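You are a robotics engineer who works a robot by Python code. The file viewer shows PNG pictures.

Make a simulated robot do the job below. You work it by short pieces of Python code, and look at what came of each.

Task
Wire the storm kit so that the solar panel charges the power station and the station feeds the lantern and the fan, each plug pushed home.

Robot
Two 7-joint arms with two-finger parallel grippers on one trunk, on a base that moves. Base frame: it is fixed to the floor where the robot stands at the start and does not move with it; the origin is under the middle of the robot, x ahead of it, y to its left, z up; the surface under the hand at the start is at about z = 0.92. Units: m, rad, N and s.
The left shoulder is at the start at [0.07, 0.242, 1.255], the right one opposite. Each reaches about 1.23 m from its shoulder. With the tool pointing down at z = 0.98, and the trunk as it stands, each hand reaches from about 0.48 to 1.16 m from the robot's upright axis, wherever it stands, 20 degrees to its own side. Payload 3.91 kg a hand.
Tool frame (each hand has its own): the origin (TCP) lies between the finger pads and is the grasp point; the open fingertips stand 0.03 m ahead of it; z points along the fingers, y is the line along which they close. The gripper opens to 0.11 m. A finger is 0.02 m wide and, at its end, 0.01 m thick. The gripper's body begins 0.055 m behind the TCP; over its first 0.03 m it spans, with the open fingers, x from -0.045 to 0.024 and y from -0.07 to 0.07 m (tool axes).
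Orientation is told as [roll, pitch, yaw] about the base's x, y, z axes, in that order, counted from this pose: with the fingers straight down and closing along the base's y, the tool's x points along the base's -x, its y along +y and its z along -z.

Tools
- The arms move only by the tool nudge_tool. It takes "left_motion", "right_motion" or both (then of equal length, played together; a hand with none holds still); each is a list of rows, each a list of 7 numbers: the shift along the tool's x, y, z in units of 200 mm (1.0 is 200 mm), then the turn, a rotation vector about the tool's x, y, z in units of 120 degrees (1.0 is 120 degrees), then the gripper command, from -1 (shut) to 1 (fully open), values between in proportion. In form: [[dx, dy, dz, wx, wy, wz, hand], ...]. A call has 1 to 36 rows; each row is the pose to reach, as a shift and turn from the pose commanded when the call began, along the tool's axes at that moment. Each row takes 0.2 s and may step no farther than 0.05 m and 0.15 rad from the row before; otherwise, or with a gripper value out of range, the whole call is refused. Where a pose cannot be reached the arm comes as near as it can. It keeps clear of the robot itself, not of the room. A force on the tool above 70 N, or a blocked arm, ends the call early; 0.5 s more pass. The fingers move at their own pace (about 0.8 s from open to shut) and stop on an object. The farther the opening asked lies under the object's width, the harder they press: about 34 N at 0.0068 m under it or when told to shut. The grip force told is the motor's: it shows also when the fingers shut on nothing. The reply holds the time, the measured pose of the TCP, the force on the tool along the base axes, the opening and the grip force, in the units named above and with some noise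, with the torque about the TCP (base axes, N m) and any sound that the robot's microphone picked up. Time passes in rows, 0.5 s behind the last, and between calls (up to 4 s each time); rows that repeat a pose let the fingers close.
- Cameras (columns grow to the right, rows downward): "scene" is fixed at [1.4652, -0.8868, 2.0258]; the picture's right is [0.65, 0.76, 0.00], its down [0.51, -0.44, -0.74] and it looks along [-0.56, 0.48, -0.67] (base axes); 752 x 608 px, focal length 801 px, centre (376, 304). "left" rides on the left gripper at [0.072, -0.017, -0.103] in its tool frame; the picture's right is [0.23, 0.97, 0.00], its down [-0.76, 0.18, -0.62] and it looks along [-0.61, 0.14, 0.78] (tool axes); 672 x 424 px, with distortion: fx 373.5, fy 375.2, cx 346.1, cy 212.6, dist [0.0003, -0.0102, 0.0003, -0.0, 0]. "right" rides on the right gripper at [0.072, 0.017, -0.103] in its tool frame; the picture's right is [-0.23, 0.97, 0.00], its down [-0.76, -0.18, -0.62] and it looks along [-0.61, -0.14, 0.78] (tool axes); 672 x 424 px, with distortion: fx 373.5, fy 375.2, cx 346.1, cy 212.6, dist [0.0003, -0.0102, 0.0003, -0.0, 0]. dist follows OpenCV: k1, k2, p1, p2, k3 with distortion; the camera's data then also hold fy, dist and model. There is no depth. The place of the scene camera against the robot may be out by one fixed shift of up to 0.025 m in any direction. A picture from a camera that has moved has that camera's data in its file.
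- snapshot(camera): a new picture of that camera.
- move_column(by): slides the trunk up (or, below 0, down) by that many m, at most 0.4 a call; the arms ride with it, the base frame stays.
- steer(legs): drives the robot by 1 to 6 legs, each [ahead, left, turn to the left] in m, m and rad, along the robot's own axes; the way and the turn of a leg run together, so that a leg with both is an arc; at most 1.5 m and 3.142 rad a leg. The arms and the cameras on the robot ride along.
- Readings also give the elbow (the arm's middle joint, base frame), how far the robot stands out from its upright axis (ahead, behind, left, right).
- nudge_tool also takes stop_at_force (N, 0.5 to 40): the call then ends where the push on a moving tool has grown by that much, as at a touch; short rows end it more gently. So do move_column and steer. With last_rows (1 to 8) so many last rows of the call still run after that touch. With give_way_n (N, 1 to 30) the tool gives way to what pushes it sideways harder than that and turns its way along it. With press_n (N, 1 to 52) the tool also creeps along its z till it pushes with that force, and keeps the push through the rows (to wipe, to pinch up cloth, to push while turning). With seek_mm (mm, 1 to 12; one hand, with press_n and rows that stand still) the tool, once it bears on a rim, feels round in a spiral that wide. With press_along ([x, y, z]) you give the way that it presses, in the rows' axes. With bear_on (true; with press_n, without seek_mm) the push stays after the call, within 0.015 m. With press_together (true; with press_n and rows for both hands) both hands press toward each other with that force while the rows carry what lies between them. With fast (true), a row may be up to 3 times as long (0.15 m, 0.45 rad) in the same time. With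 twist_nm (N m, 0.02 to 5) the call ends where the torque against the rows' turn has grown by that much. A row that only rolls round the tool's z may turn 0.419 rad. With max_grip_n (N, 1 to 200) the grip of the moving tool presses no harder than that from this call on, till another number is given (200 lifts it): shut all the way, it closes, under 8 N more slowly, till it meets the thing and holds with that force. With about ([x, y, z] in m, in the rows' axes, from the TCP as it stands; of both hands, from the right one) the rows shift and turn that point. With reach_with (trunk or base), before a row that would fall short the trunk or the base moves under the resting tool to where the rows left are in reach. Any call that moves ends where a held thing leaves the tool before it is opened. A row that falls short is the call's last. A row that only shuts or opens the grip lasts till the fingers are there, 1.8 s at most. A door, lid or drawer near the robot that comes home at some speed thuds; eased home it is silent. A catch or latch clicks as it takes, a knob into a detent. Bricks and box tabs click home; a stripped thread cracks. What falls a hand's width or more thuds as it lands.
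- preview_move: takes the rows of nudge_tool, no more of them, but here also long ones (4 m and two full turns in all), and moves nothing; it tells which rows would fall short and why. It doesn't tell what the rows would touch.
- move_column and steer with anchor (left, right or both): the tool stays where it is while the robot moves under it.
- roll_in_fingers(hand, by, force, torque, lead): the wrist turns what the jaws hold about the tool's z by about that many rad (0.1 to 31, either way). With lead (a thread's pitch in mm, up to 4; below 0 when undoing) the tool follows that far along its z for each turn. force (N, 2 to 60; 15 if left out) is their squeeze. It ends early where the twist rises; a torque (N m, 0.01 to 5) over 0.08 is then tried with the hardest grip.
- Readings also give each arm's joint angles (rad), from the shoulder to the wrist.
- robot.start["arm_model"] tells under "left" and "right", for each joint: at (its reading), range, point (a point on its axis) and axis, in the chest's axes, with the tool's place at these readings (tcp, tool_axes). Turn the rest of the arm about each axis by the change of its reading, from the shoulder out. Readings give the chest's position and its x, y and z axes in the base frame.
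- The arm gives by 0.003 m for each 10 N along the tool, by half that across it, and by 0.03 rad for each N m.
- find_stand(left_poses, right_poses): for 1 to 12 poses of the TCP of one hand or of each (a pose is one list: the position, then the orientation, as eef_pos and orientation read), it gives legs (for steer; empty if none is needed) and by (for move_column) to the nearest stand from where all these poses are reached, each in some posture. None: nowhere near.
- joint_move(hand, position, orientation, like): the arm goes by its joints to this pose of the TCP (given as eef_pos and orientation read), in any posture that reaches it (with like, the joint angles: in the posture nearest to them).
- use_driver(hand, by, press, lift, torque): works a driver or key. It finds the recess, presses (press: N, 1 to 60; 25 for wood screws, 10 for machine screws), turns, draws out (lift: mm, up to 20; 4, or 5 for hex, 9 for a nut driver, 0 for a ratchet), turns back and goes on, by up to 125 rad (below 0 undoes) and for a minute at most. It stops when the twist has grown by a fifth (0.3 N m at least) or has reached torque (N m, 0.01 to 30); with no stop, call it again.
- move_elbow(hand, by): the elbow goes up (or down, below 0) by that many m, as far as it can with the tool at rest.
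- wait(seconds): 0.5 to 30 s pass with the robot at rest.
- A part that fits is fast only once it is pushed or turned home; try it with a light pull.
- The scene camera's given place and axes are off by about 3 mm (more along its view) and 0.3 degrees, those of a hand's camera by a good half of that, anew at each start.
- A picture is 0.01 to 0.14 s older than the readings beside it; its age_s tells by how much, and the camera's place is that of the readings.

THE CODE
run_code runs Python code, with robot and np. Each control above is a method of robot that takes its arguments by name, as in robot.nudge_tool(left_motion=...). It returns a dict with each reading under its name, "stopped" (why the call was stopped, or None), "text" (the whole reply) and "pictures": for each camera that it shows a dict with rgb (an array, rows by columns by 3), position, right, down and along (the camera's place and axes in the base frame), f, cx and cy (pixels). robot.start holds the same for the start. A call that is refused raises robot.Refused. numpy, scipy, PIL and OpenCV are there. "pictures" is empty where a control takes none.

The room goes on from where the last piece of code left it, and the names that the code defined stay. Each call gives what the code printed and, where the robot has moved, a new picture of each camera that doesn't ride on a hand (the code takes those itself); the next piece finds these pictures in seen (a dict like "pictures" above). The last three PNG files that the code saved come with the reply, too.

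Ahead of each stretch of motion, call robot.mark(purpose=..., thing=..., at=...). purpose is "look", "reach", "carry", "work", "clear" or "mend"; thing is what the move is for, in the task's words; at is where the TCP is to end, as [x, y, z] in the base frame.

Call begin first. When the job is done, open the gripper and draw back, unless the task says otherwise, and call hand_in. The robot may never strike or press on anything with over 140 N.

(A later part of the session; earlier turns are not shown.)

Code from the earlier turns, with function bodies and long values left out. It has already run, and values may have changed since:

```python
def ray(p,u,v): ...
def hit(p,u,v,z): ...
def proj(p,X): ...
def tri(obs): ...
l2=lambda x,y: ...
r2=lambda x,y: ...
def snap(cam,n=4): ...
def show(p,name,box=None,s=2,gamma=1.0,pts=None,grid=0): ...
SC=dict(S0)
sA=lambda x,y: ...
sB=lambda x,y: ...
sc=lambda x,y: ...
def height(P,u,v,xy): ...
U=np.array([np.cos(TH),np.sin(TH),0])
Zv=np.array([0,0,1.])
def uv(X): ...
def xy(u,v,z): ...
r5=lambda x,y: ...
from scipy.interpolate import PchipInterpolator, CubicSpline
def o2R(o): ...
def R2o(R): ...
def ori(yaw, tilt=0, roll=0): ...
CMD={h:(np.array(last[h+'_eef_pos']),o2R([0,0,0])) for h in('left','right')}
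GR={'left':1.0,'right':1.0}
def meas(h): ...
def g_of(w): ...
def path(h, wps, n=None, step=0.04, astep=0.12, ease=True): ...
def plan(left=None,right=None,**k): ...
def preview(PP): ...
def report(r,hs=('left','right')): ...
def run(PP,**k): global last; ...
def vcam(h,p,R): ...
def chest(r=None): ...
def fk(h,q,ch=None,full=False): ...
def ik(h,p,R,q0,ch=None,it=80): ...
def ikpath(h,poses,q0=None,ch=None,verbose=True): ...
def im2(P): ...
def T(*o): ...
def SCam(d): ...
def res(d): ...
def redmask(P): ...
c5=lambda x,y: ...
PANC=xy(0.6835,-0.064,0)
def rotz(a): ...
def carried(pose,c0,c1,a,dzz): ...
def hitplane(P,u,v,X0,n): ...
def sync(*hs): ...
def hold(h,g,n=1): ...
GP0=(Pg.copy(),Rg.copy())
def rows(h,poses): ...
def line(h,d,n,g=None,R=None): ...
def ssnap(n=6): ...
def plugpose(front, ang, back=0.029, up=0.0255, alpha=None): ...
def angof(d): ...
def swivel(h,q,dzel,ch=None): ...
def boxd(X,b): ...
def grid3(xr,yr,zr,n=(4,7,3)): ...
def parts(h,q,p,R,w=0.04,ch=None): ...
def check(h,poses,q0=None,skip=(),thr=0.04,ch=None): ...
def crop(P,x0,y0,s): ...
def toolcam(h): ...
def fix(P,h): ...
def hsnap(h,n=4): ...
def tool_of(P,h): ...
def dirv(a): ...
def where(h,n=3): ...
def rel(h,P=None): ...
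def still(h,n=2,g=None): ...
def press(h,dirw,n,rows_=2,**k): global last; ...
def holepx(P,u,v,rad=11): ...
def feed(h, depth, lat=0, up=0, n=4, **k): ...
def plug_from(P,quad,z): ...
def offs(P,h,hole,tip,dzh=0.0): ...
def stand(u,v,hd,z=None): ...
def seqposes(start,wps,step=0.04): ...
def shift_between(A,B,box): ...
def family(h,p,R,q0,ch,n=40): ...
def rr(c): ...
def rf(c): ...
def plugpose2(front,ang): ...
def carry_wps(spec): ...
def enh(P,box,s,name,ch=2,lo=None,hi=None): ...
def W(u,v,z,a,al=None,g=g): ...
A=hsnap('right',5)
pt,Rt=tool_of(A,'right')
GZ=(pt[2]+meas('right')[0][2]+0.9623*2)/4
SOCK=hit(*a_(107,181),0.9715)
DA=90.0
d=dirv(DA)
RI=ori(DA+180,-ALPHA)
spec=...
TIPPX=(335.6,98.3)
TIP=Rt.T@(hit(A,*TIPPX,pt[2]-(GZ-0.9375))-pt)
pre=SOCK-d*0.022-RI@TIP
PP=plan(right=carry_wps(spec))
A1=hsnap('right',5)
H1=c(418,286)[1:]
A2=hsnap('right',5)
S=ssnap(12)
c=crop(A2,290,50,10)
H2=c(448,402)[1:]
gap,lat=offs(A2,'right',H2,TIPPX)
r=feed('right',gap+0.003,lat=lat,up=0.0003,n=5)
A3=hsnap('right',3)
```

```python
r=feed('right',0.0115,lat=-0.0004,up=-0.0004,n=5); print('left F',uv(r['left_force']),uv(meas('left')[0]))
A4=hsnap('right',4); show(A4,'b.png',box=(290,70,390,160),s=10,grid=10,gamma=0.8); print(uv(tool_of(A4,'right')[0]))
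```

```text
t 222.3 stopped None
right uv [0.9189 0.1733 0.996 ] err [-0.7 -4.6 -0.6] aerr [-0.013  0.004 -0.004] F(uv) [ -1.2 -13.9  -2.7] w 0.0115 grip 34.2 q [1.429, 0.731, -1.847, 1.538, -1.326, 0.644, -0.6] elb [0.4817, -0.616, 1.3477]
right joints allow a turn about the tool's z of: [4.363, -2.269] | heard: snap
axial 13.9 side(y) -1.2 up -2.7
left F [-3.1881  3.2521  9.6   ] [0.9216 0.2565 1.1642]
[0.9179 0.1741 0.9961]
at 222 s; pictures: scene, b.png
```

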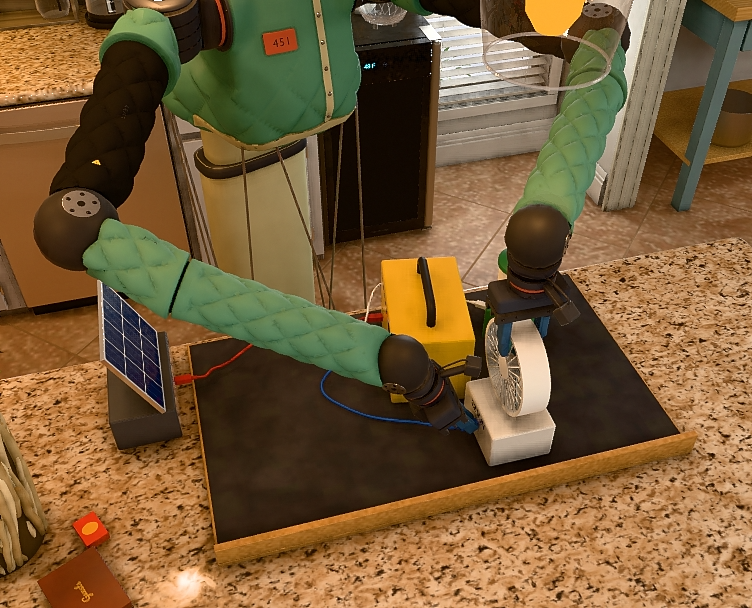

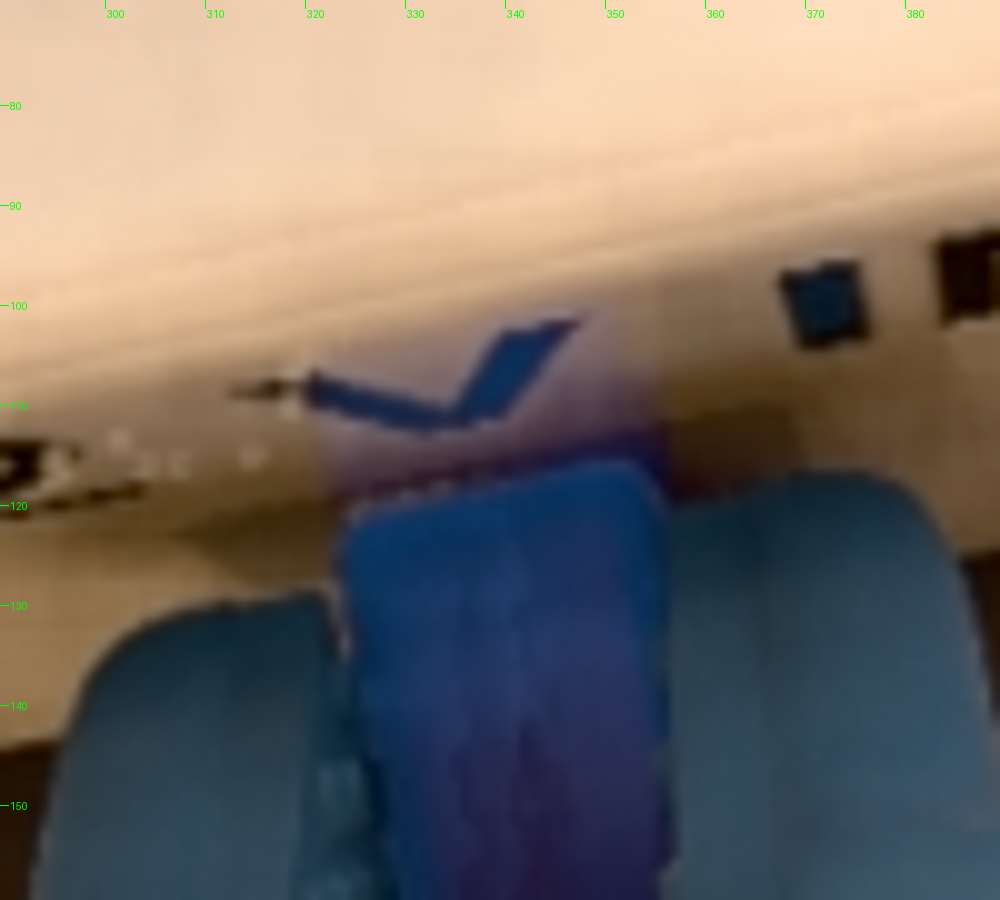

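```python
r=feed('right',-0.0072,n=3); print('left F',uv(r['left_force']),uv(meas('left')[0]))
A5=hsnap('right',4); show(A5,'b.png',box=(290,70,390,160),s=10,grid=10,gamma=0.8); print(uv(tool_of(A5,'right')[0]))
print(shift_between(A4,A5,(360,85,395,112)))
```

```text
t 223.4 stopped None
right uv [0.919  0.173  0.9956] err [ 2.3  1.6 -1. ] aerr [-0.004 -0.005 -0.005] F(uv) [ 1.9  0.9 -4.3] w 0.0115 grip 34.0 q [1.442, 0.738, -1.861, 1.548, -1.311, 0.627, -0.609] elb [0.4814, -0.621, 1.3493]
right joints allow a turn about the tool's z of: [4.363, -2.269]
axial -0.9 side(y) 1.9 up -4.3
left F [-2.3898 -0.793  10.4   ] [0.9218 0.2565 1.1642]
[0.9205 0.1738 0.9963]
(array([ 0.1667, -1.1667]), 0.99)
at 223 s; pictures: scene, b.png
```

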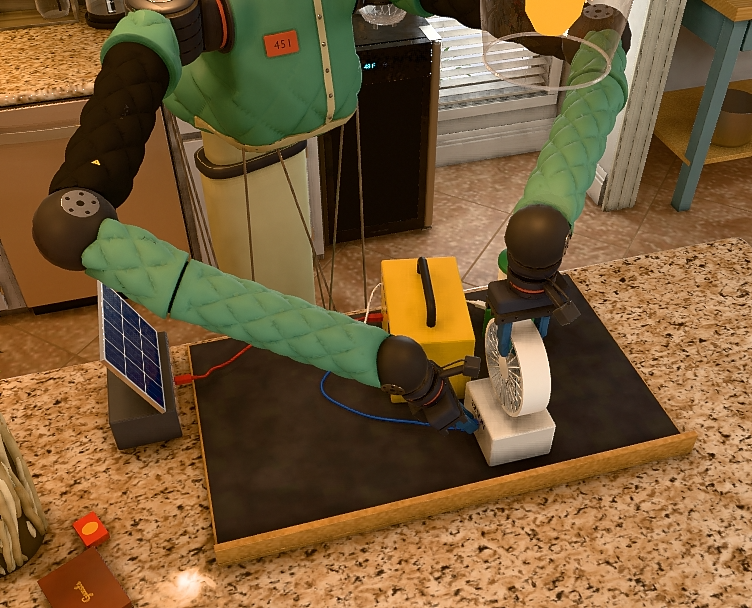

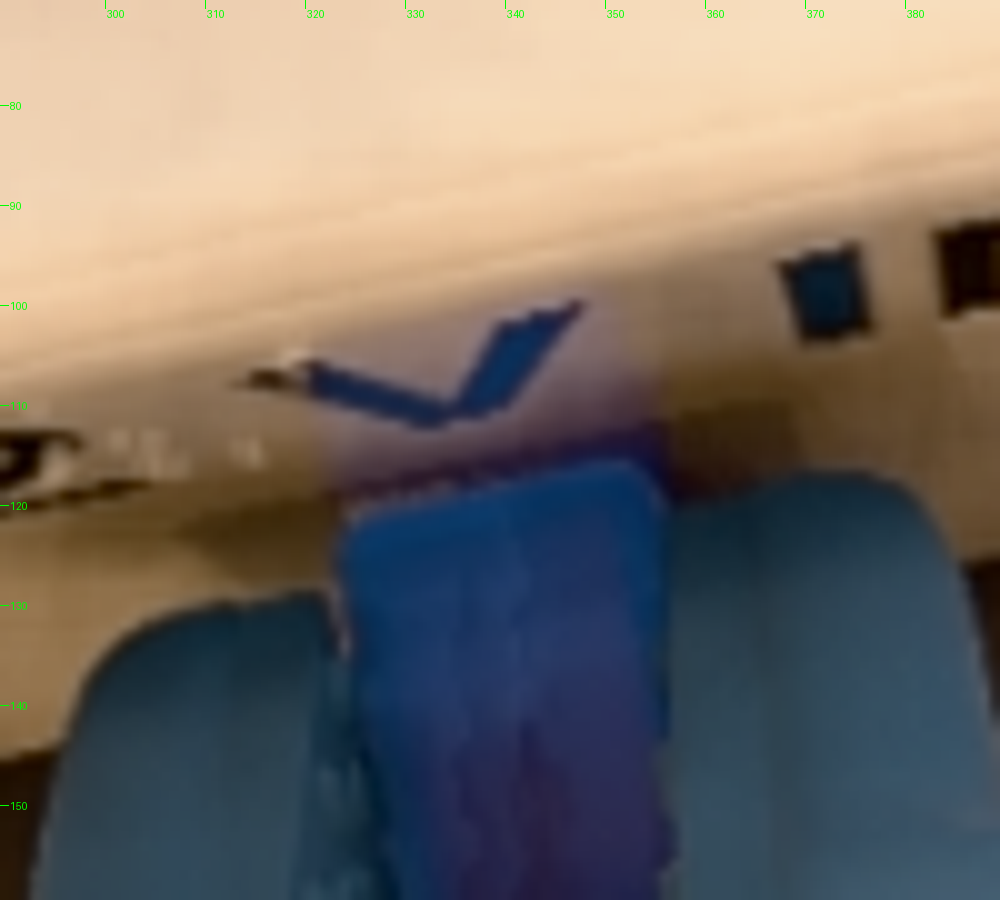

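```python
r=feed('right',-0.0012,up=-0.0005,n=1); print('left F',uv(r['left_force']))
A6=hsnap('right',4); print(shift_between(A5,A6,(360,85,395,112)),shift_between(A4,A6,(356,106,372,119)))
print('GP0',uv(GP0[0]) if isinstance(GP0,tuple) else uv(GP0),'PANC',uv(PANC))
S0=dict(SC); S0['rgb']=robot.start['pictures']['scene']['rgb']
show(S0,'s0.png',box=(80,220,620,580),s=2.5,gamma=0.8,grid=20)
S=ssnap(4); show(S,'s.png',box=(80,220,620,580),s=2.5,gamma=0.8,grid=20)
```

```text
t 224.1 stopped None
right uv [0.9196 0.1739 0.9963] err [3.7 3.2 0.2] aerr [-0.002 -0.009 -0.006] F(uv) [ 5.4  7.5 -5. ] w 0.0115 grip 33.9 q [1.44, 0.742, -1.859, 1.552, -1.314, 0.62, -0.609] elb [0.4796, -0.621, 1.348]
right joints allow a turn about the tool's z of: [4.363, -2.269]
axial -7.5 side(y) 5.4 up -5.0
left F [-2.954  -0.0638  8.4   ]
(array([ 0.1667, -0.6667]), 1.0) (array([-0.1667, -0.6667]), 0.99)
GP0 [ 0.6833 -0.0396  1.1416] PANC [ 0.6835 -0.064   0.    ]
at 224 s; pictures: scene, s0.png, s.png
```

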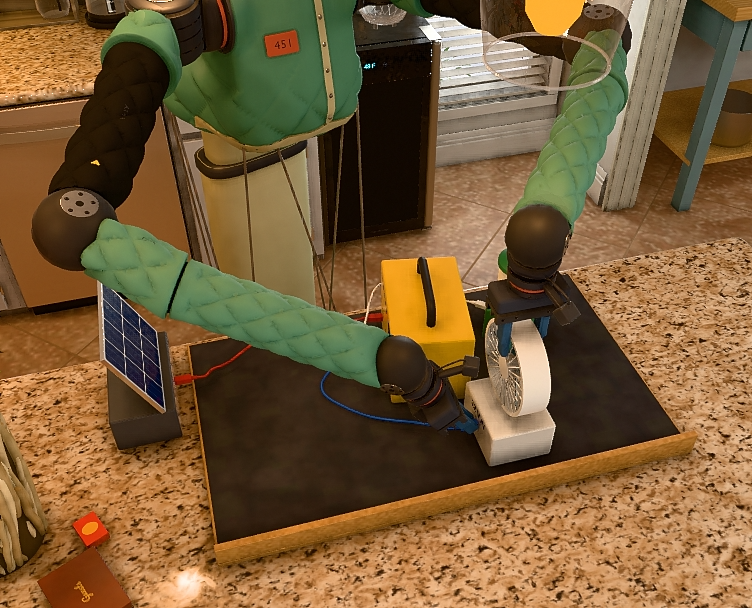

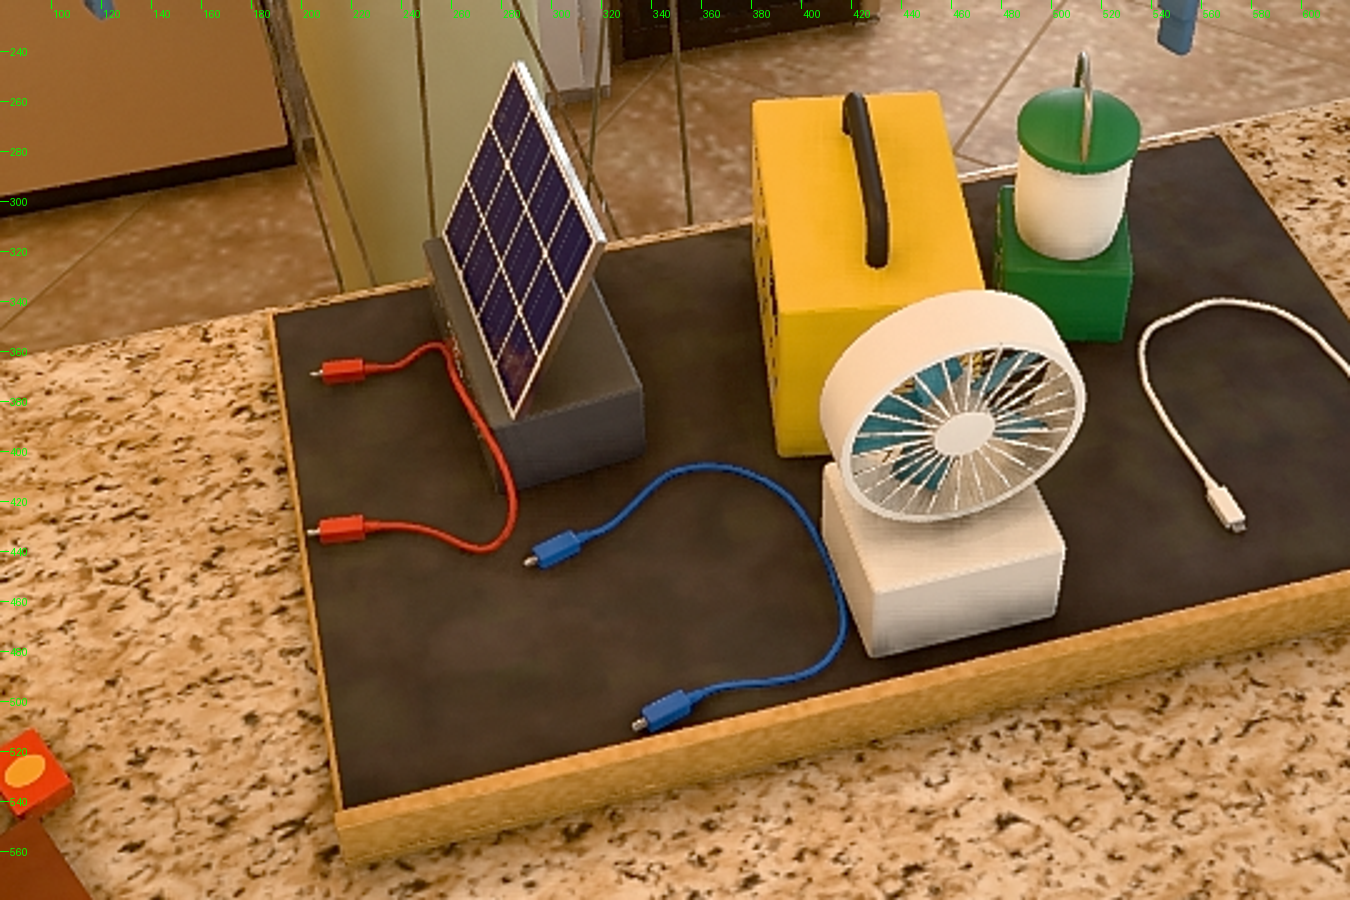

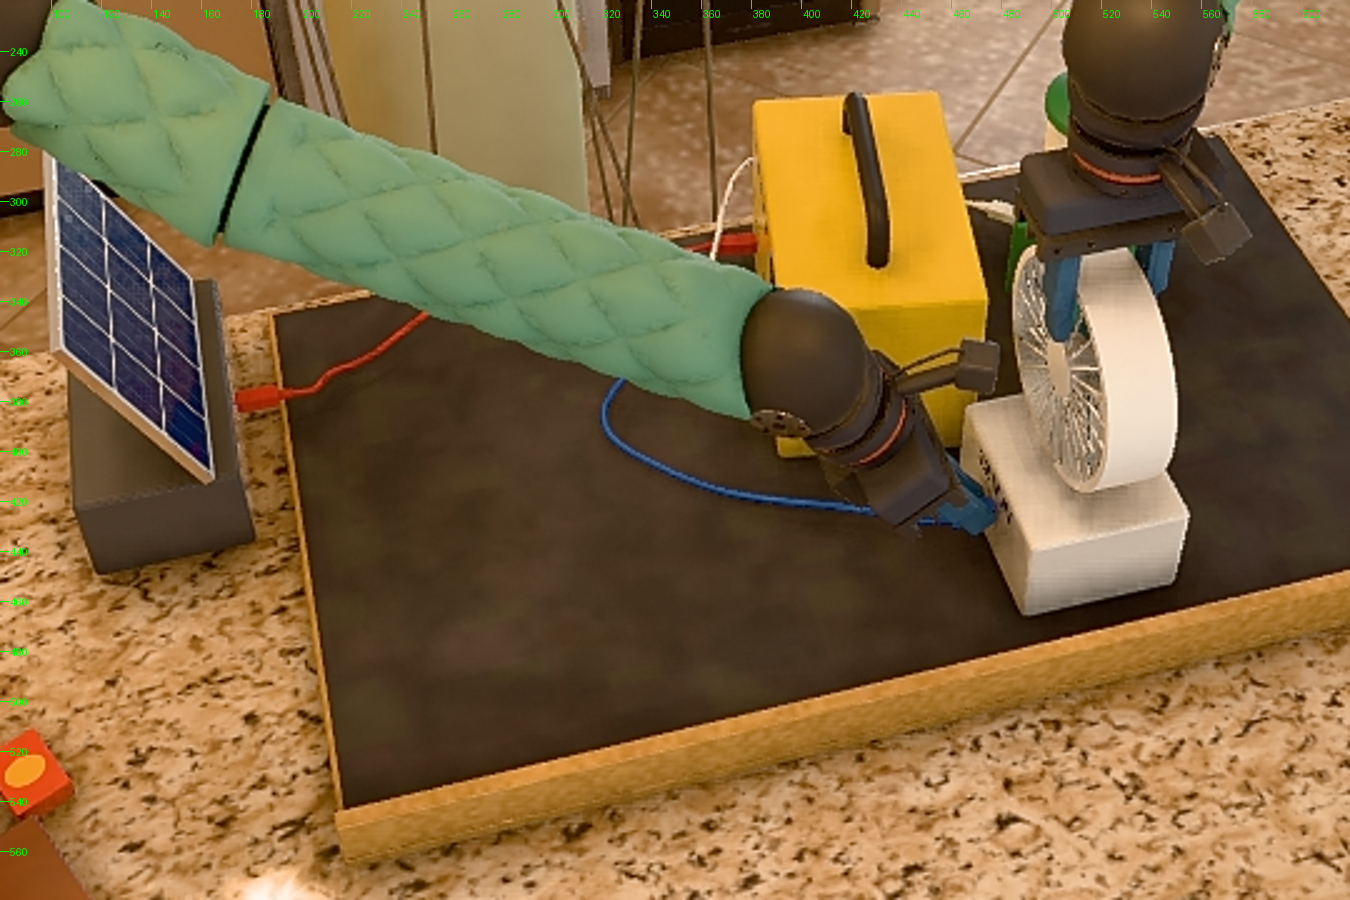

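```python
c=crop(S0,80,220,2.5)
pp=[(378,369),(400,365),(420,350),(440,346),(452,362),(475,415),(505,465),(515,500),(508,535),(480,549),(450,541),(410,527),(380,526)]
X=np.array([hit(*c(*p),0.935) for p in pp]); print('red free length',np.linalg.norm(np.diff(X,axis=0),axis=1).sum(), 'relief',np.linalg.norm(hit(*c(362,370),0.9375)-X[0]))
print([tuple(np.round(uv(x)[:2],3)) for x in X])
Rg=ori(4.7,0,-25); RP=rotz(-184.7)@Rg; gp=xy(0.674,-0.360,1.129)
print('tool z',uv(RP[:,2]))
p0,_=CMD['right']; pn=p0+d*0.003-Zv*0.0006+U*0.0008
g=g_of(0.028); g5=g_of(0.05)
wps=[(pn-d*0.025+Zv*0.035,RI,g),(xy(0.89,0.03,1.13),ori(-105,-25),g),(xy(0.78,-0.22,1.23),ori(-150,-8,-14),g5),(gp-RP[:,2]*0.075,RP,g5)]
sv=CMD['right']; CMD['right']=(pn,RI); svg=GR['right']; GR['right']=g
PP=plan(right=wps); CMD['right']=sv; GR['right']=svg
q=check('right',PP['right'],skip=('fanbase',)); r=preview(PP)
q2=check('right',[(gp-RP[:,2]*x,RP,g5) for x in (0.05,0.02,0)],q0=q,skip=('plate',))
```

```text
red free length 0.3433920121004843 relief 0.0118273727071893
[(np.float64(0.643), np.float64(-0.175)), (np.float64(0.643), np.float64(-0.159)), (np.float64(0.631), np.float64(-0.142)), (np.float64(0.631), np.float64(-0.127)), (np.float64(0.65), np.float64(-0.121)), (np.float64(0.707), np.float64(-0.114)), (np.float64(0.76), np.float64(-0.102)), (np.float64(0.794), np.float64(-0.101)), (np.float64(0.823), np.float64(-0.111)), (np.float64(0.83), np.float64(-0.132)), (np.float64(0.817), np.float64(-0.15)), (np.float64(0.798), np.float64(-0.175)), (np.float64(0.791), np.float64(-0.194))]
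tool z [-0.      0.4226 -0.9063]
right q [ 1.98  1.94 -1.96  2.14 -1.32  1.4   0.56] ikerr 0.0002 elbow [ 0.236  -0.7129  1.3391] {('body', 'station'): (0.027, 0), ('fing', 'plate'): (0.028, 17)}
20 rows: every row is in reach
right q [ 1.94  1.89 -2.09  2.16 -1.39  1.24  0.57] ikerr 0.0 elbow [ 0.2562 -0.7121  1.3481] {}
at 224 s; pictures: scene
```

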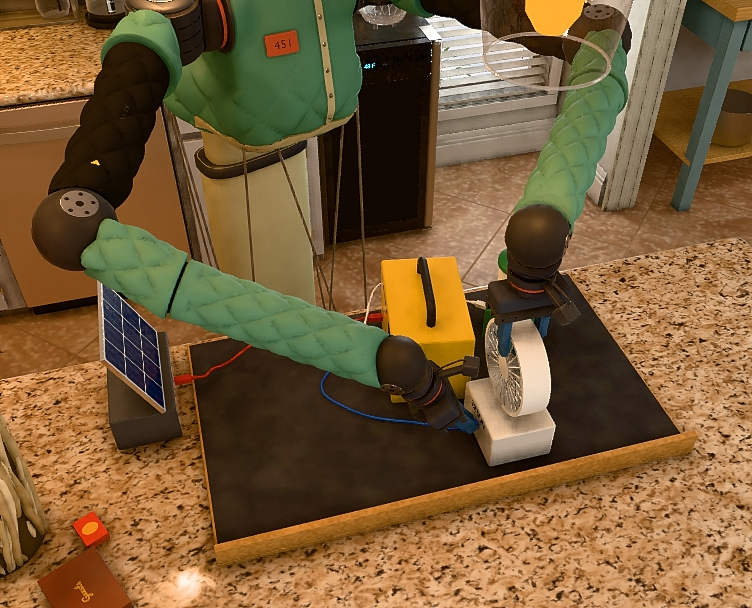

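```python
r=run({'right':[(pn,RI,-1),(pn+d*0.004,RI,-1),(pn+d*0.004,RI,-1),(pn+d*0.001,RI,-1)]})
A7=hsnap('right',4); print(shift_between(A4,A7,(356,106,372,119)))
robot.mark(purpose='clear',thing='blue plug in fan 12 V IN',at=[float(x) for x in wps[0][0]])
r=run({'right':[(pn,RI,g)]*3})
A8=hsnap('right',4); show(A8,'b.png',box=(280,70,400,210),s=7,grid=10,gamma=0.8)
PP=plan(right=wps)
robot.mark(purpose='reach',thing='solar panel',at=[float(x) for x in gp])
r=run(PP)
A=hsnap('right',5); show(A,'a.png',s=2,gamma=0.8,grid=50)
S=ssnap(6); show(S,'s.png',box=(80,240,580,500),s=3,gamma=0.8,grid=20)
```

```text
t 225.3 stopped None
right uv [0.9198 0.1741 0.9965] err [1.6 0.1 1. ] aerr [-0.004 -0.002 -0.003] F(uv) [ 0.6 -3.5 -1.8] w 0.0115 grip 33.8 q [1.438, 0.735, -1.857, 1.545, -1.309, 0.63, -0.613] elb [0.4816, -0.6167, 1.3469]
right joints allow a turn about the tool's z of: [4.363, -2.269]
(array([-0.1667, -0.1667]), 0.99)
t 226.3 stopped None
right uv [0.9196 0.173  0.9977] err [1.3 0.1 2.2] aerr [-0.004 -0.003 -0.005] F(uv) [0.5 0.4 0.6] w 0.0278 grip 0.0 q [1.438, 0.738, -1.855, 1.545, -1.306, 0.632, -0.614] elb [0.4805, -0.6198, 1.3481]
right joints allow a turn about the tool's z of: [4.363, -2.269]
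t 230.7 stopped None
right uv [ 0.6746 -0.392   1.1965] err [ 0.4 -0.5 -0.5] aerr [-0.002 -0.002 -0.003] F(uv) [-0.2  0.2  0.9] w 0.05 grip 0.1 q [1.962, 1.934, -1.939, 2.161, -1.33, 1.396, 0.576] elb [-0.0977, -0.7481, 1.3431]
right joints allow a turn about the tool's z of: [2.443, -3.491]
at 231 s; pictures: scene, b.png, a.png, s.png
```

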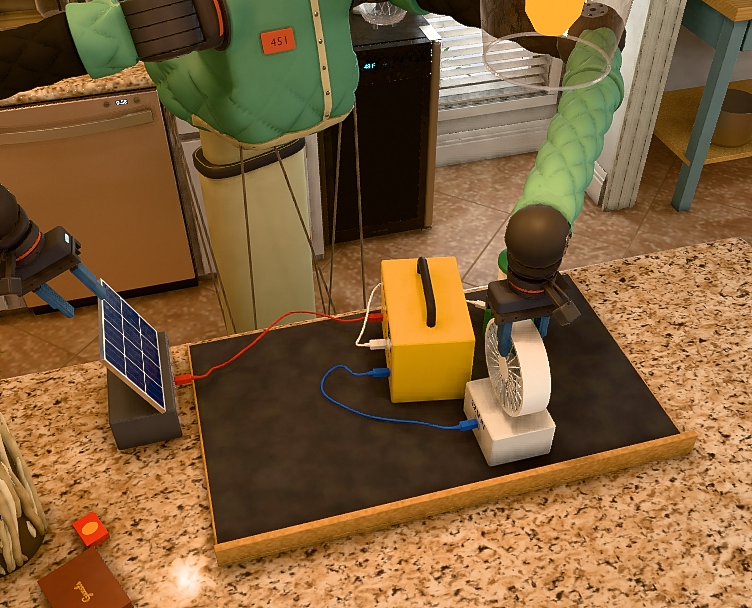

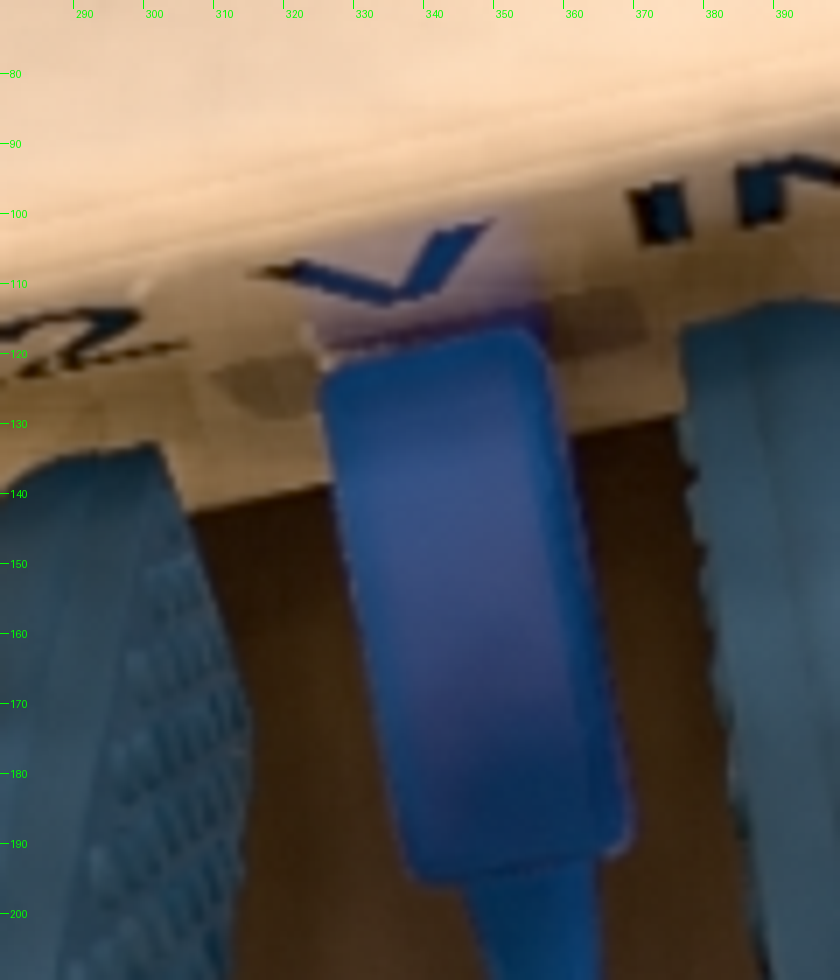

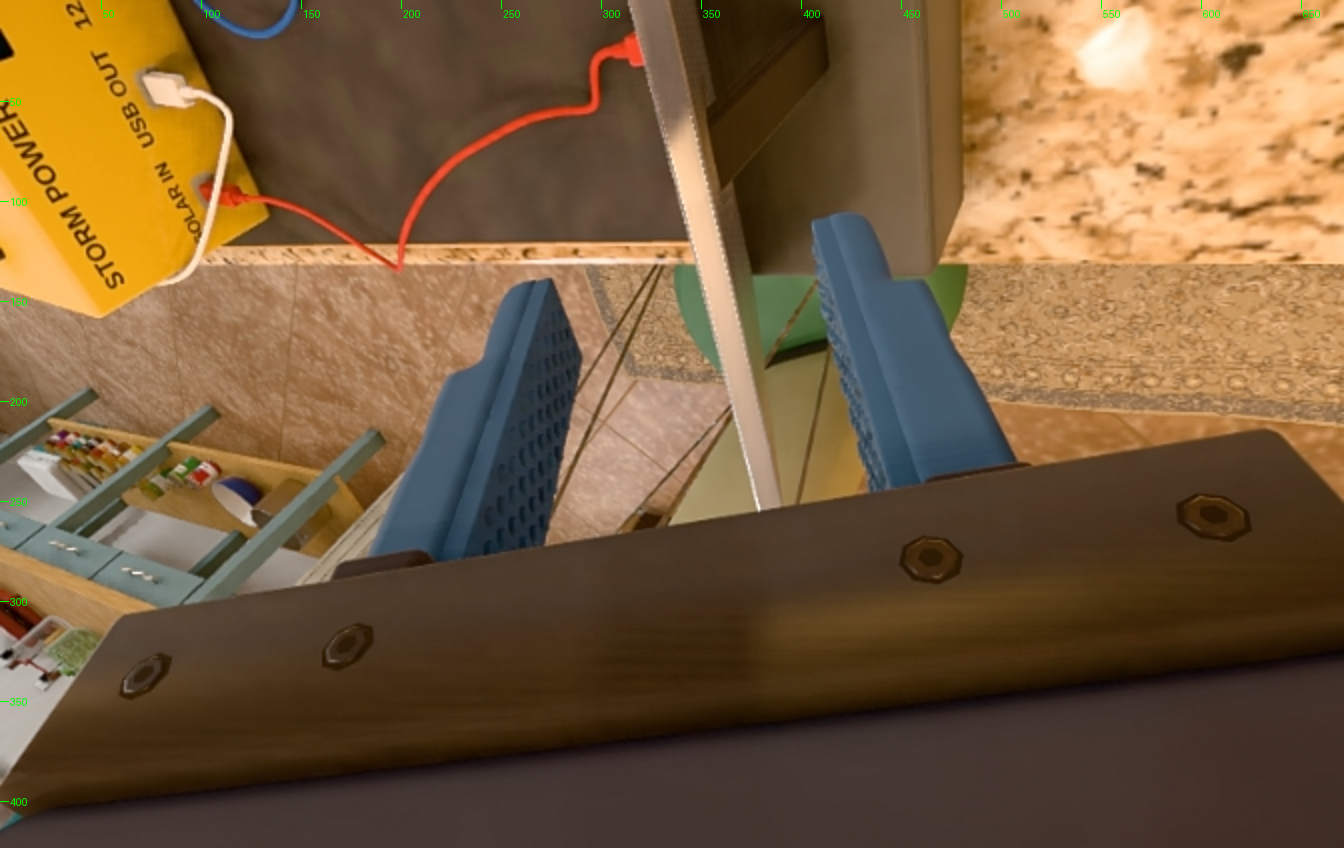

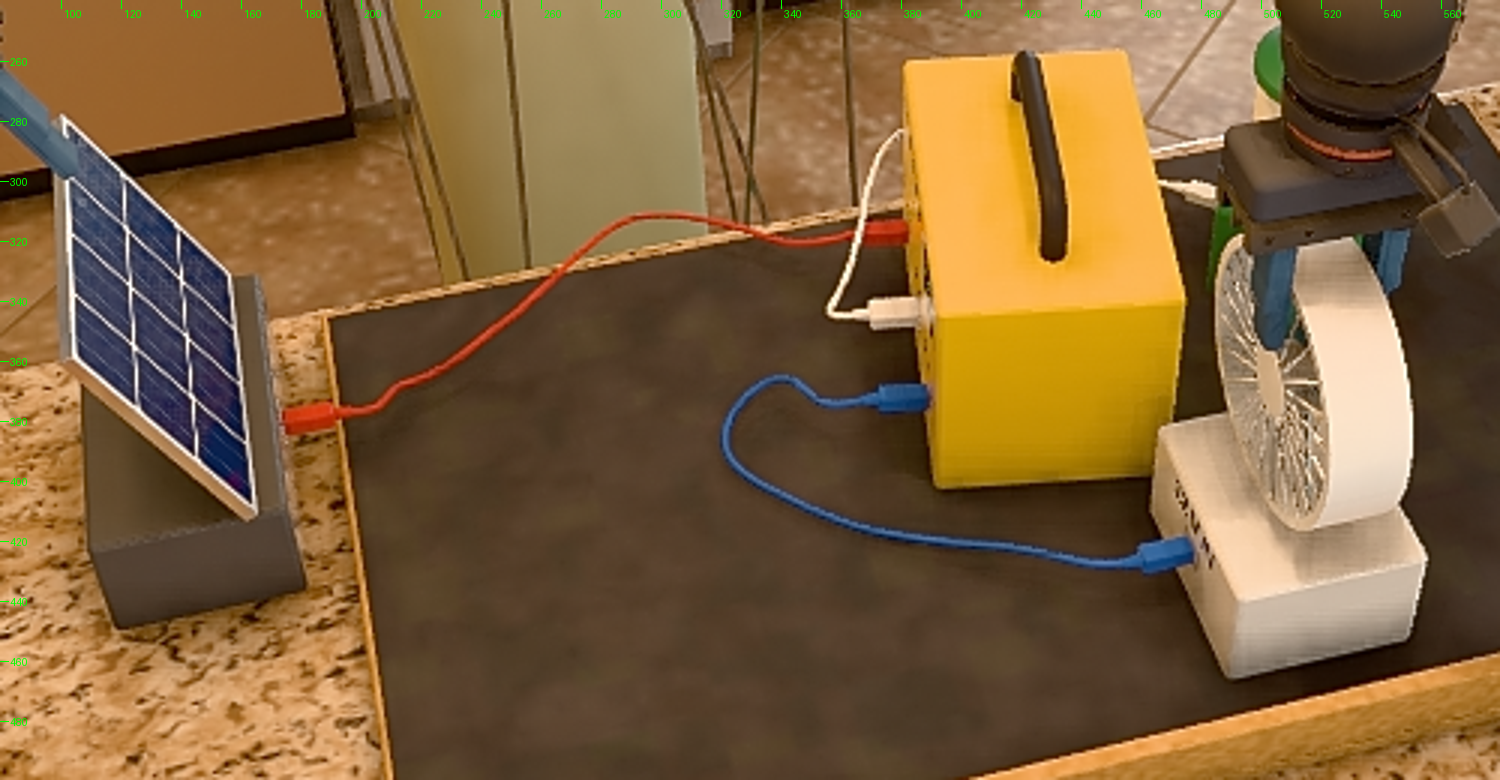

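```python
from scipy.interpolate import splprep,splev
cS=crop(S,80,240,3); aA=im2(A)
ps=[(335,412),(352,411),(375,408),(395,386),(440,370),(500,325),(560,273),(610,228),(650,215),(700,219),(760,235),(800,242),(845,237),(868,234)]
pa=[(622,51),(608,53),(596,65),(595,100),(583,108),(540,114),(490,138),(440,172),(410,215),(400,255),(398,268),(370,252),(320,222),(280,204),(255,199),(240,198)]
def dens(pts,f,n):
    q=np.array([f(*p)[1:] for p in pts]); s=np.r_[0,np.cumsum(np.linalg.norm(np.diff(q,axis=0),axis=1))]
    return PchipInterpolator(s,q)(np.linspace(0,s[-1],n))
qs=dens(ps,cS,40); qa=dens(pa,aA,400)
def rayof(P,u,v):
    x=hit(P,u,v,0.5)-P['position']; return x/np.linalg.norm(x)
RA=np.array([rayof(A,*q) for q in qa]); out=[]
j0=0
for q in qs:
    r1=rayof(S,*q); n=np.cross(r1,RA); n/=np.linalg.norm(n,axis=1)[:,None]
    e=np.abs(n@(A['position']-S['position']))
    w=A['position']-S['position']; t=np.einsum('ij,ij->i',np.cross(w,RA),np.cross(r1,RA))/np.linalg.norm(np.cross(r1,RA),axis=1)**2
    j=j0+np.argmin(e[j0:j0+70]); j0=j
    out.append(S['position']+r1*t[j]); 
out=np.array(out); print(np.round([uv(x) for x in out[::2]],3)); 
sm=np.array([out[max(0,i-1):i+2].mean(0) if 0<i<len(out)-1 else out[i] for i in range(len(out))])
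print('len',np.linalg.norm(np.diff(sm,axis=0),axis=1).sum())
pt,Rt=tool_of(A,'right')
pl_=lambda px: Rt.T@(hitplane(A,*aA(*px)[1:],pt+Rt[:,2]*0.063,Rt[:,2])-pt)
B=hsnap('left',3); show(B,'b.png',s=2,gamma=0.8)
```

```text
[[ 0.678 -0.247  0.966]
 [ 0.673 -0.229  0.958]
 [ 0.653 -0.214  0.948]
 [ 0.651 -0.197  0.954]
 [ 0.651 -0.179  0.958]
 [ 0.648 -0.162  0.965]
 [ 0.643 -0.146  0.974]
 [ 0.637 -0.129  0.981]
 [ 0.629 -0.113  0.986]
 [ 0.617 -0.097  0.988]
 [ 0.601 -0.08   0.989]
 [ 0.585 -0.062  0.986]
 [ 0.587 -0.043  0.993]
 [ 0.578 -0.023  0.98 ]
 [ 0.57  -0.002  0.965]
 [ 0.563  0.019  0.948]
 [ 0.557  0.039  0.929]
 [ 0.565  0.058  0.926]
 [ 0.555  0.081  0.912]
 [ 0.544  0.105  0.9  ]]
len 0.43873568843162936
at 231 s; pictures: b.png
```

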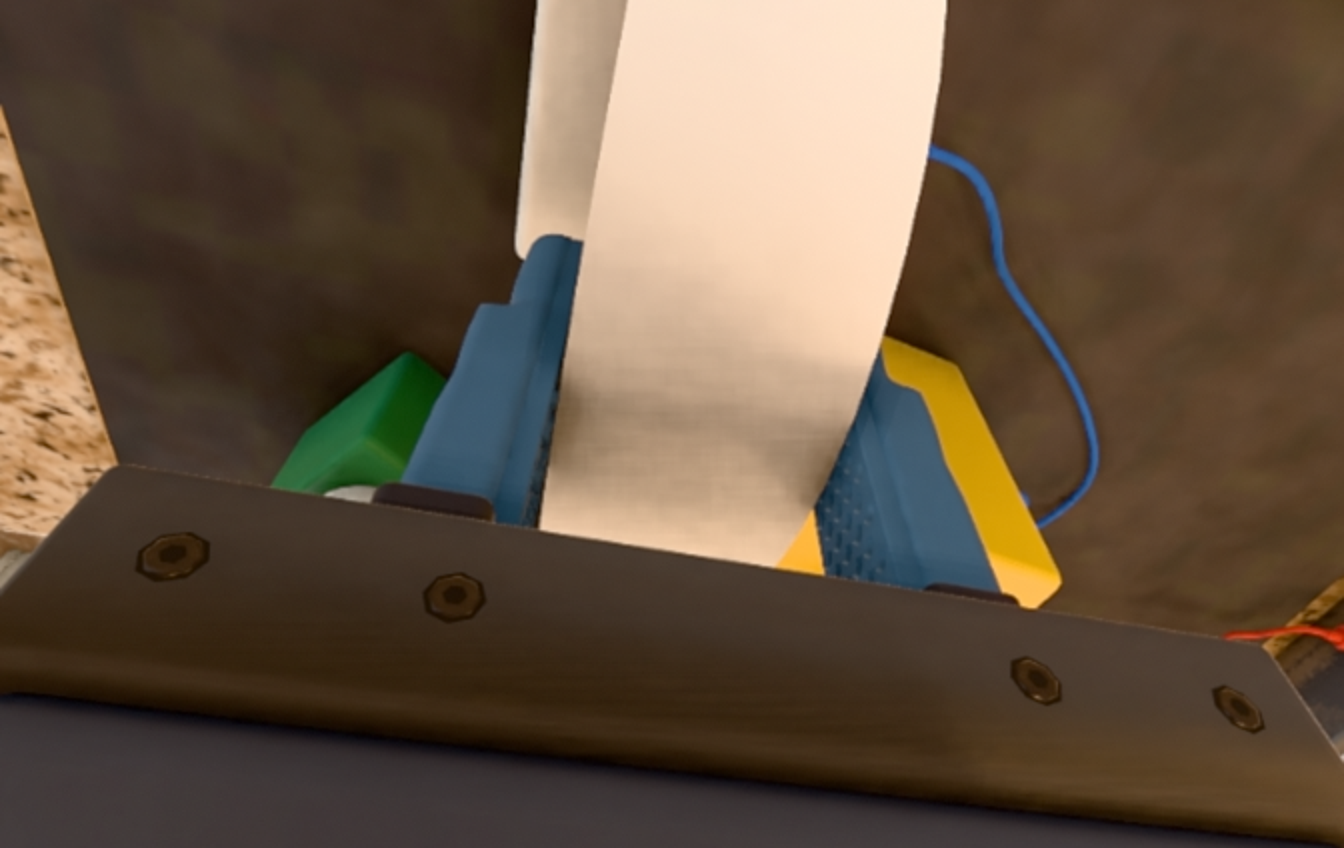

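```python
for px in [(660,130),(697,128),(712,300),(738,298),(760,510),(781,507)]: print(px,np.round(pl_(px)*1000,1))
cs_=[cS(63,117),cS(63,362)]
print('plate top corners',[uv(hit(*c_,1.14)) for c_ in cs_],'base foot',uv(hit(*cS(117,628),0.92)),uv(hit(*cS(305,587),0.92)))
# blue loop
bB=im2(B)
for s_,b_ in [((724,450),(1094,470)),((900,535),(1000,265)),((780,500),(1078,390))]:
    r1=rayof(S,*cS(*s_)[1:]); r2=rayof(B,*bB(*b_)[1:]); w=B['position']-S['position']; n=np.cross(r1,r2); t=np.cross(w,r2)@n/(n@n)
    print('blue',uv(S['position']+r1*t),'miss',round(w@n/np.linalg.norm(n),4),'on mat',uv(hit(*cS(*s_),0.934)))
print('bend near plug', uv(hit(*cS(780,378),0.934)), uv(hit(*aA(258,35),0.934)), uv(hit(*cS(780,378),0.96)), uv(hit(*aA(258,35),0.96)))
for z in (0.934,0.95,0.965): print(z,[tuple(np.round(uv(hit(*aA(*p),z))[:2],3)) for p in [(197,3),(225,26),(258,35),(285,22),(296,2)]],[tuple(np.round(uv(hit(*cS(*p),z))[:2],3)) for p in [(830,403),(805,388),(780,378),(745,393),(724,440)]])
```

```text
(660, 130) [23.1 -1.3 63. ]
(697, 128) [21.7  6.7 63. ]
(712, 300) [-20.3   1.   63. ]
(738, 298) [-21.2   7.5  63. ]
(760, 510) [-96.4   0.1  63. ]
(781, 507) [-96.6   6.7  63. ]
plate top corners [array([ 0.5787, -0.3615,  1.14  ]), array([ 0.7775, -0.3655,  1.14  ])] base foot [ 0.7675 -0.3852  0.92  ] [ 0.7666 -0.2798  0.92  ]
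blue [ 0.7467 -0.0274  0.9402] miss -0.0118 on mat [ 0.7411 -0.0265  0.934 ]
blue [0.8252 0.0596 0.9239] miss -0.0395 on mat [0.8334 0.0573 0.934 ]
blue [ 0.7831 -0.0023  0.9276] miss -0.0188 on mat [ 0.7886 -0.0034  0.934 ]
bend near plug [0.6922 0.0199 0.934 ] [0.712 0.031 0.934] [0.7167 0.0149 0.96  ] [ 0.7146 -0.0049  0.96  ]
0.934 [(np.float64(0.737), np.float64(0.072)), (np.float64(0.721), np.float64(0.057)), (np.float64(0.712), np.float64(0.031)), (np.float64(0.715), np.float64(0.001)), (np.float64(0.724), np.float64(-0.017))] [(np.float64(0.721), np.float64(0.044)), (np.float64(0.705), np.float64(0.033)), (np.float64(0.692), np.float64(0.02)), (np.float64(0.699), np.float64(-0.004)), (np.float64(0.733), np.float64(-0.025))]
0.95 [(np.float64(0.737), np.float64(0.048)), (np.float64(0.722), np.float64(0.034)), (np.float64(0.714), np.float64(0.009)), (np.float64(0.717), np.float64(-0.02)), (np.float64(0.725), np.float64(-0.037))] [(np.float64(0.736), np.float64(0.041)), (np.float64(0.72), np.float64(0.029)), (np.float64(0.707), np.float64(0.017)), (np.float64(0.714), np.float64(-0.007)), (np.float64(0.748), np.float64(-0.027))]
0.965 [(np.float64(0.737), np.float64(0.026)), (np.float64(0.723), np.float64(0.012)), (np.float64(0.715), np.float64(-0.012)), (np.float64(0.718), np.float64(-0.039)), (np.float64(0.726), np.float64(-0.055))] [(np.float64(0.749), np.float64(0.038)), (np.float64(0.733), np.float64(0.026)), (np.float64(0.721), np.float64(0.014)), (np.float64(0.728), np.float64(-0.009)), (np.float64(0.761), np.float64(-0.029))]
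at 231 s; pictures: none, as the robot has not moved
```

```python
gp2=pt+Rt[:,2]*0.075+Rt[:,1]*0.0033; gp2=gp2+U*(0.6755-uv(gp2)[0]); print(uv(gp2), uv(Rt[:,1]))
PC0=xy(0.6755,-0.3335,0)
def panel_wps(pose,spec):
    return [(*carried(pose,PC0,xy(u,v,0),th-90,dz),-1) for u,v,th,dz in spec]
pspec=[(0.6755,-0.3335,90,0.03),(0.677,-0.305,135,0.03),(0.68,-0.235,180,0.03),(0.683,-0.165,220,0.03),(0.688,-0.117,246,0.028),(0.69,-0.09,264,0.018)]
wp=panel_wps((gp2,RP),pspec)
sv=CMD['right']; PA=plan(right=[(gp2,RP,g_of(0.03))],n=5)
CMD['right']=(gp2,RP); svg=GR['right']; GR['right']=-1
PB=plan(right=wp); CMD['right']=sv; GR['right']=svg
q=check('right',PA['right'],skip=('plate',)); q=check('right',PB['right'],q0=q,skip=('plate','panelbase'))
r=preview({'right':PA['right'][::2]+PB['right']}) if len(PB['right'])+3<=36 else print(len(PB['right']))
print([tuple(np.round(uv(w[0]),3)) for w in wp])
```

```text
[ 0.6755 -0.3625  1.1261] [-0.0008 -0.906  -0.4234]
right q [ 1.92  1.87 -2.09  2.14 -1.39  1.22  0.58] ikerr 0.0001 elbow [ 0.261 -0.718  1.355] {}
right q [ 1.84  0.91 -2.11  2.15 -1.57  1.65 -1.49] ikerr 0.0001 elbow [ 0.6551 -0.4476  1.4927] {}
32 rows: every row is in reach
[(np.float64(0.676), np.float64(-0.362), np.float64(1.156)), (np.float64(0.697), np.float64(-0.325), np.float64(1.156)), (np.float64(0.709), np.float64(-0.235), np.float64(1.156)), (np.float64(0.705), np.float64(-0.146), np.float64(1.156)), (np.float64(0.7), np.float64(-0.091), np.float64(1.154)), (np.float64(0.693), np.float64(-0.061), np.float64(1.144))]
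at 231 s; pictures: scene
```

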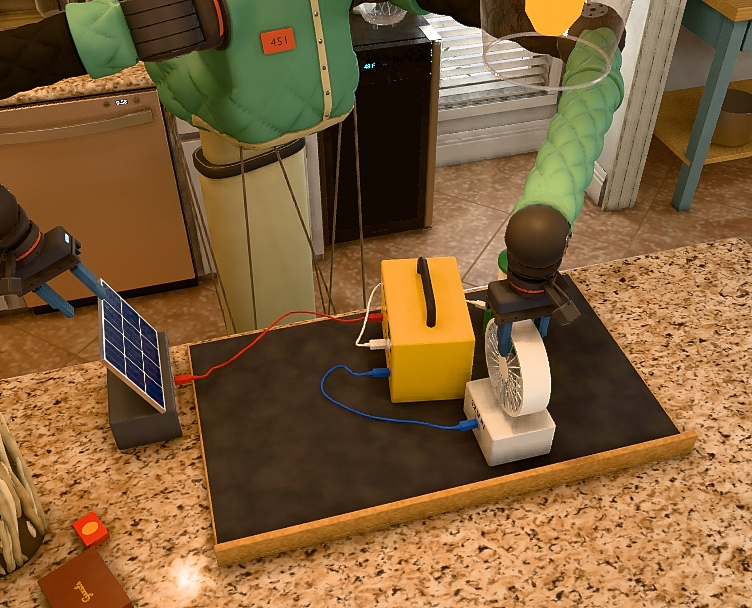

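```python
gp2=gp2-RP[:,2]*0.003; print(uv(gp2))
PA=plan(right=[(gp2-RP[:,2]*0.04,RP,g_of(0.036)),(gp2,RP,g_of(0.03))],n=5)
robot.mark(purpose='reach',thing='solar panel',at=[float(x) for x in gp2])
r=run(PA)
if not r['stopped'] and np.linalg.norm(r['right_force'])<4:
    r=run({'right':hold('right',-1,1)})
A=hsnap('right',3); show(A,'a.png',s=2,gamma=0.8)
```

```text
[ 0.6755 -0.3637  1.1288]
t 232.2 stopped None
right uv [ 0.676  -0.365   1.1288] err [-0.1 -1.4  0. ] aerr [-0.005 -0.003 -0.003] F(uv) [ 0.5 -0.2 -0.4] w 0.0298 grip 0.0 q [1.922, 1.894, -2.066, 2.168, -1.401, 1.237, 0.583] elb [-0.0791, -0.7555, 1.3501]
right joints allow a turn about the tool's z of: [2.443, -3.491]
t 232.7 stopped None
right uv [ 0.6759 -0.3645  1.1285] err [ 0.1 -0.9 -0.3] aerr [-0.005 -0.001  0.001] F(uv) [-1.8  3.2  3.2] w 0.0088 grip 34.0 q [1.922, 1.892, -2.065, 2.169, -1.401, 1.239, 0.585] elb [-0.0791, -0.7555, 1.3501]
right joints allow a turn about the tool's z of: [2.443, -3.491]
at 233 s; pictures: scene, a.png
```

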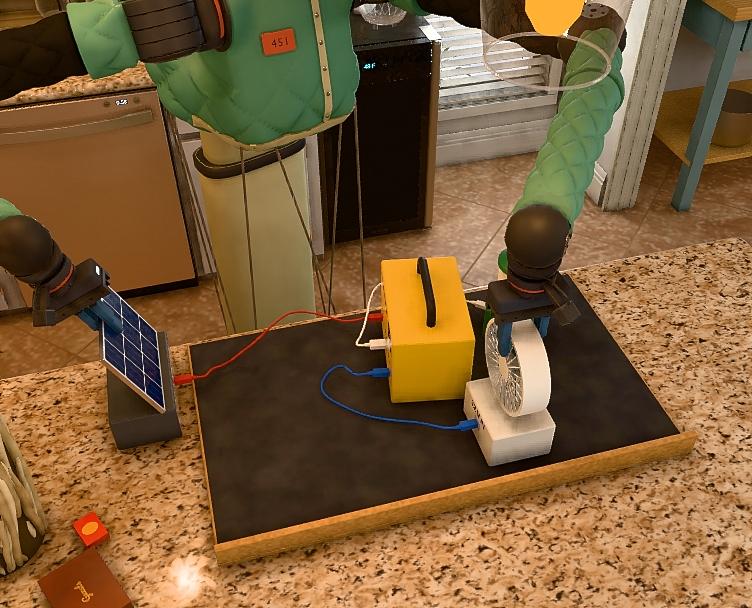

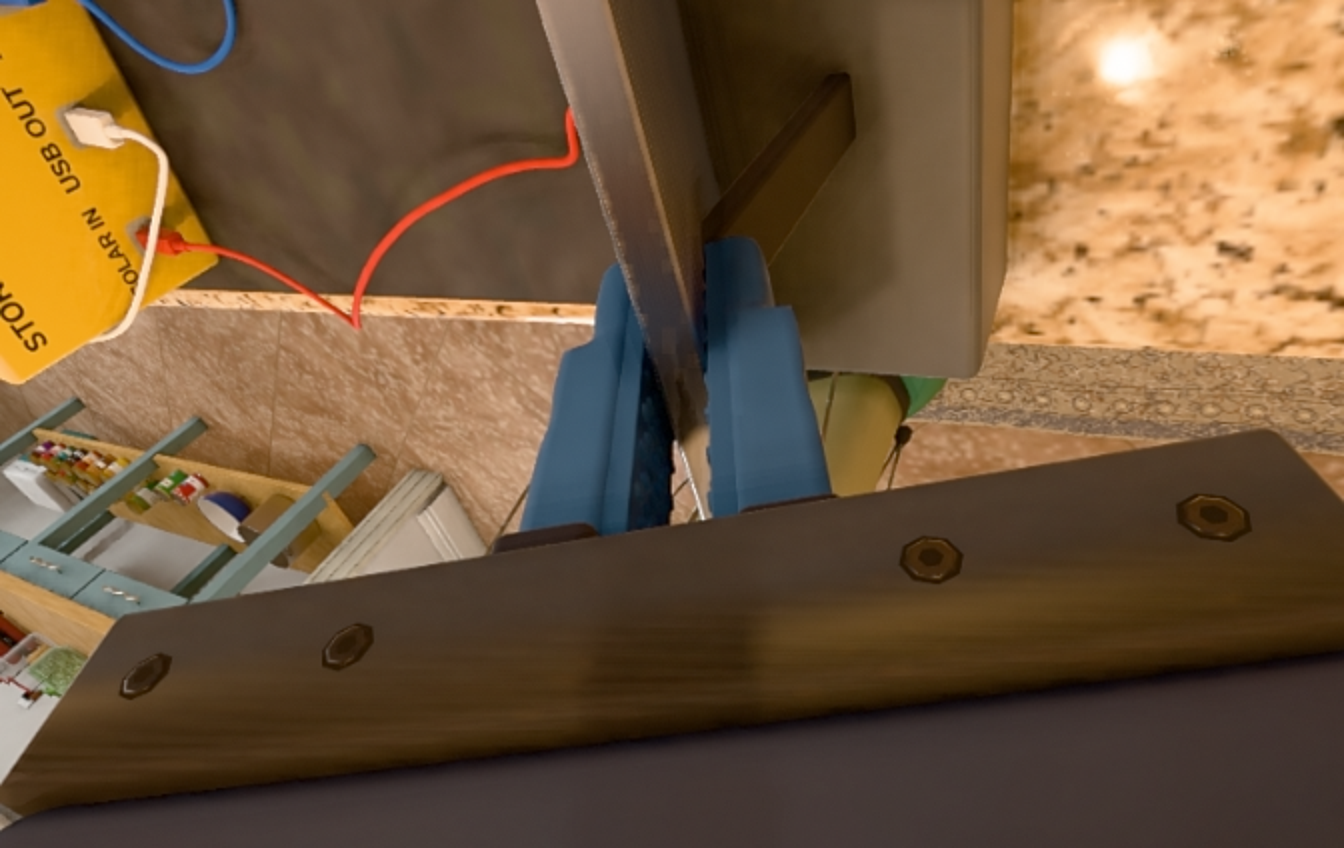

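```python
AG=A
wp=panel_wps((gp2,RP),pspec)
robot.mark(purpose='carry',thing='solar panel back to its place',at=[float(x) for x in wp[-1][0]-Zv*0.006])
r=run(plan(right=wp[:1],n=4))
A=hsnap('right',3); print(shift_between(AG,A,(390,20,440,110)),shift_between(AG,A,(440,150,500,185)))
S2=ssnap(4); show(S2,'s.png',box=(60,260,260,470),s=5,gamma=0.8,grid=20)
print(shift_between(S,S2,(112,405,180,425)))
```

```text
t 234.1 stopped None
right uv [ 0.6765 -0.3642  1.1586] err [ 0.7 -0.9 -0.2] aerr [-0.001  0.003  0.001] F(uv) [ -0.7   0.3 -14.3] w 0.0089 grip 33.9 q [1.951, 1.901, -2.025, 2.182, -1.374, 1.302, 0.606] elb [-0.0829, -0.755, 1.3455]
right joints allow a turn about the tool's z of: [2.443, -3.491]
(array([ 3.    , -0.8333]), 0.98) (array([ 3.6667, -0.3333]), 0.88)
(array([-2.1667, -8.    ]), 0.61)
at 234 s; pictures: scene, s.png
```

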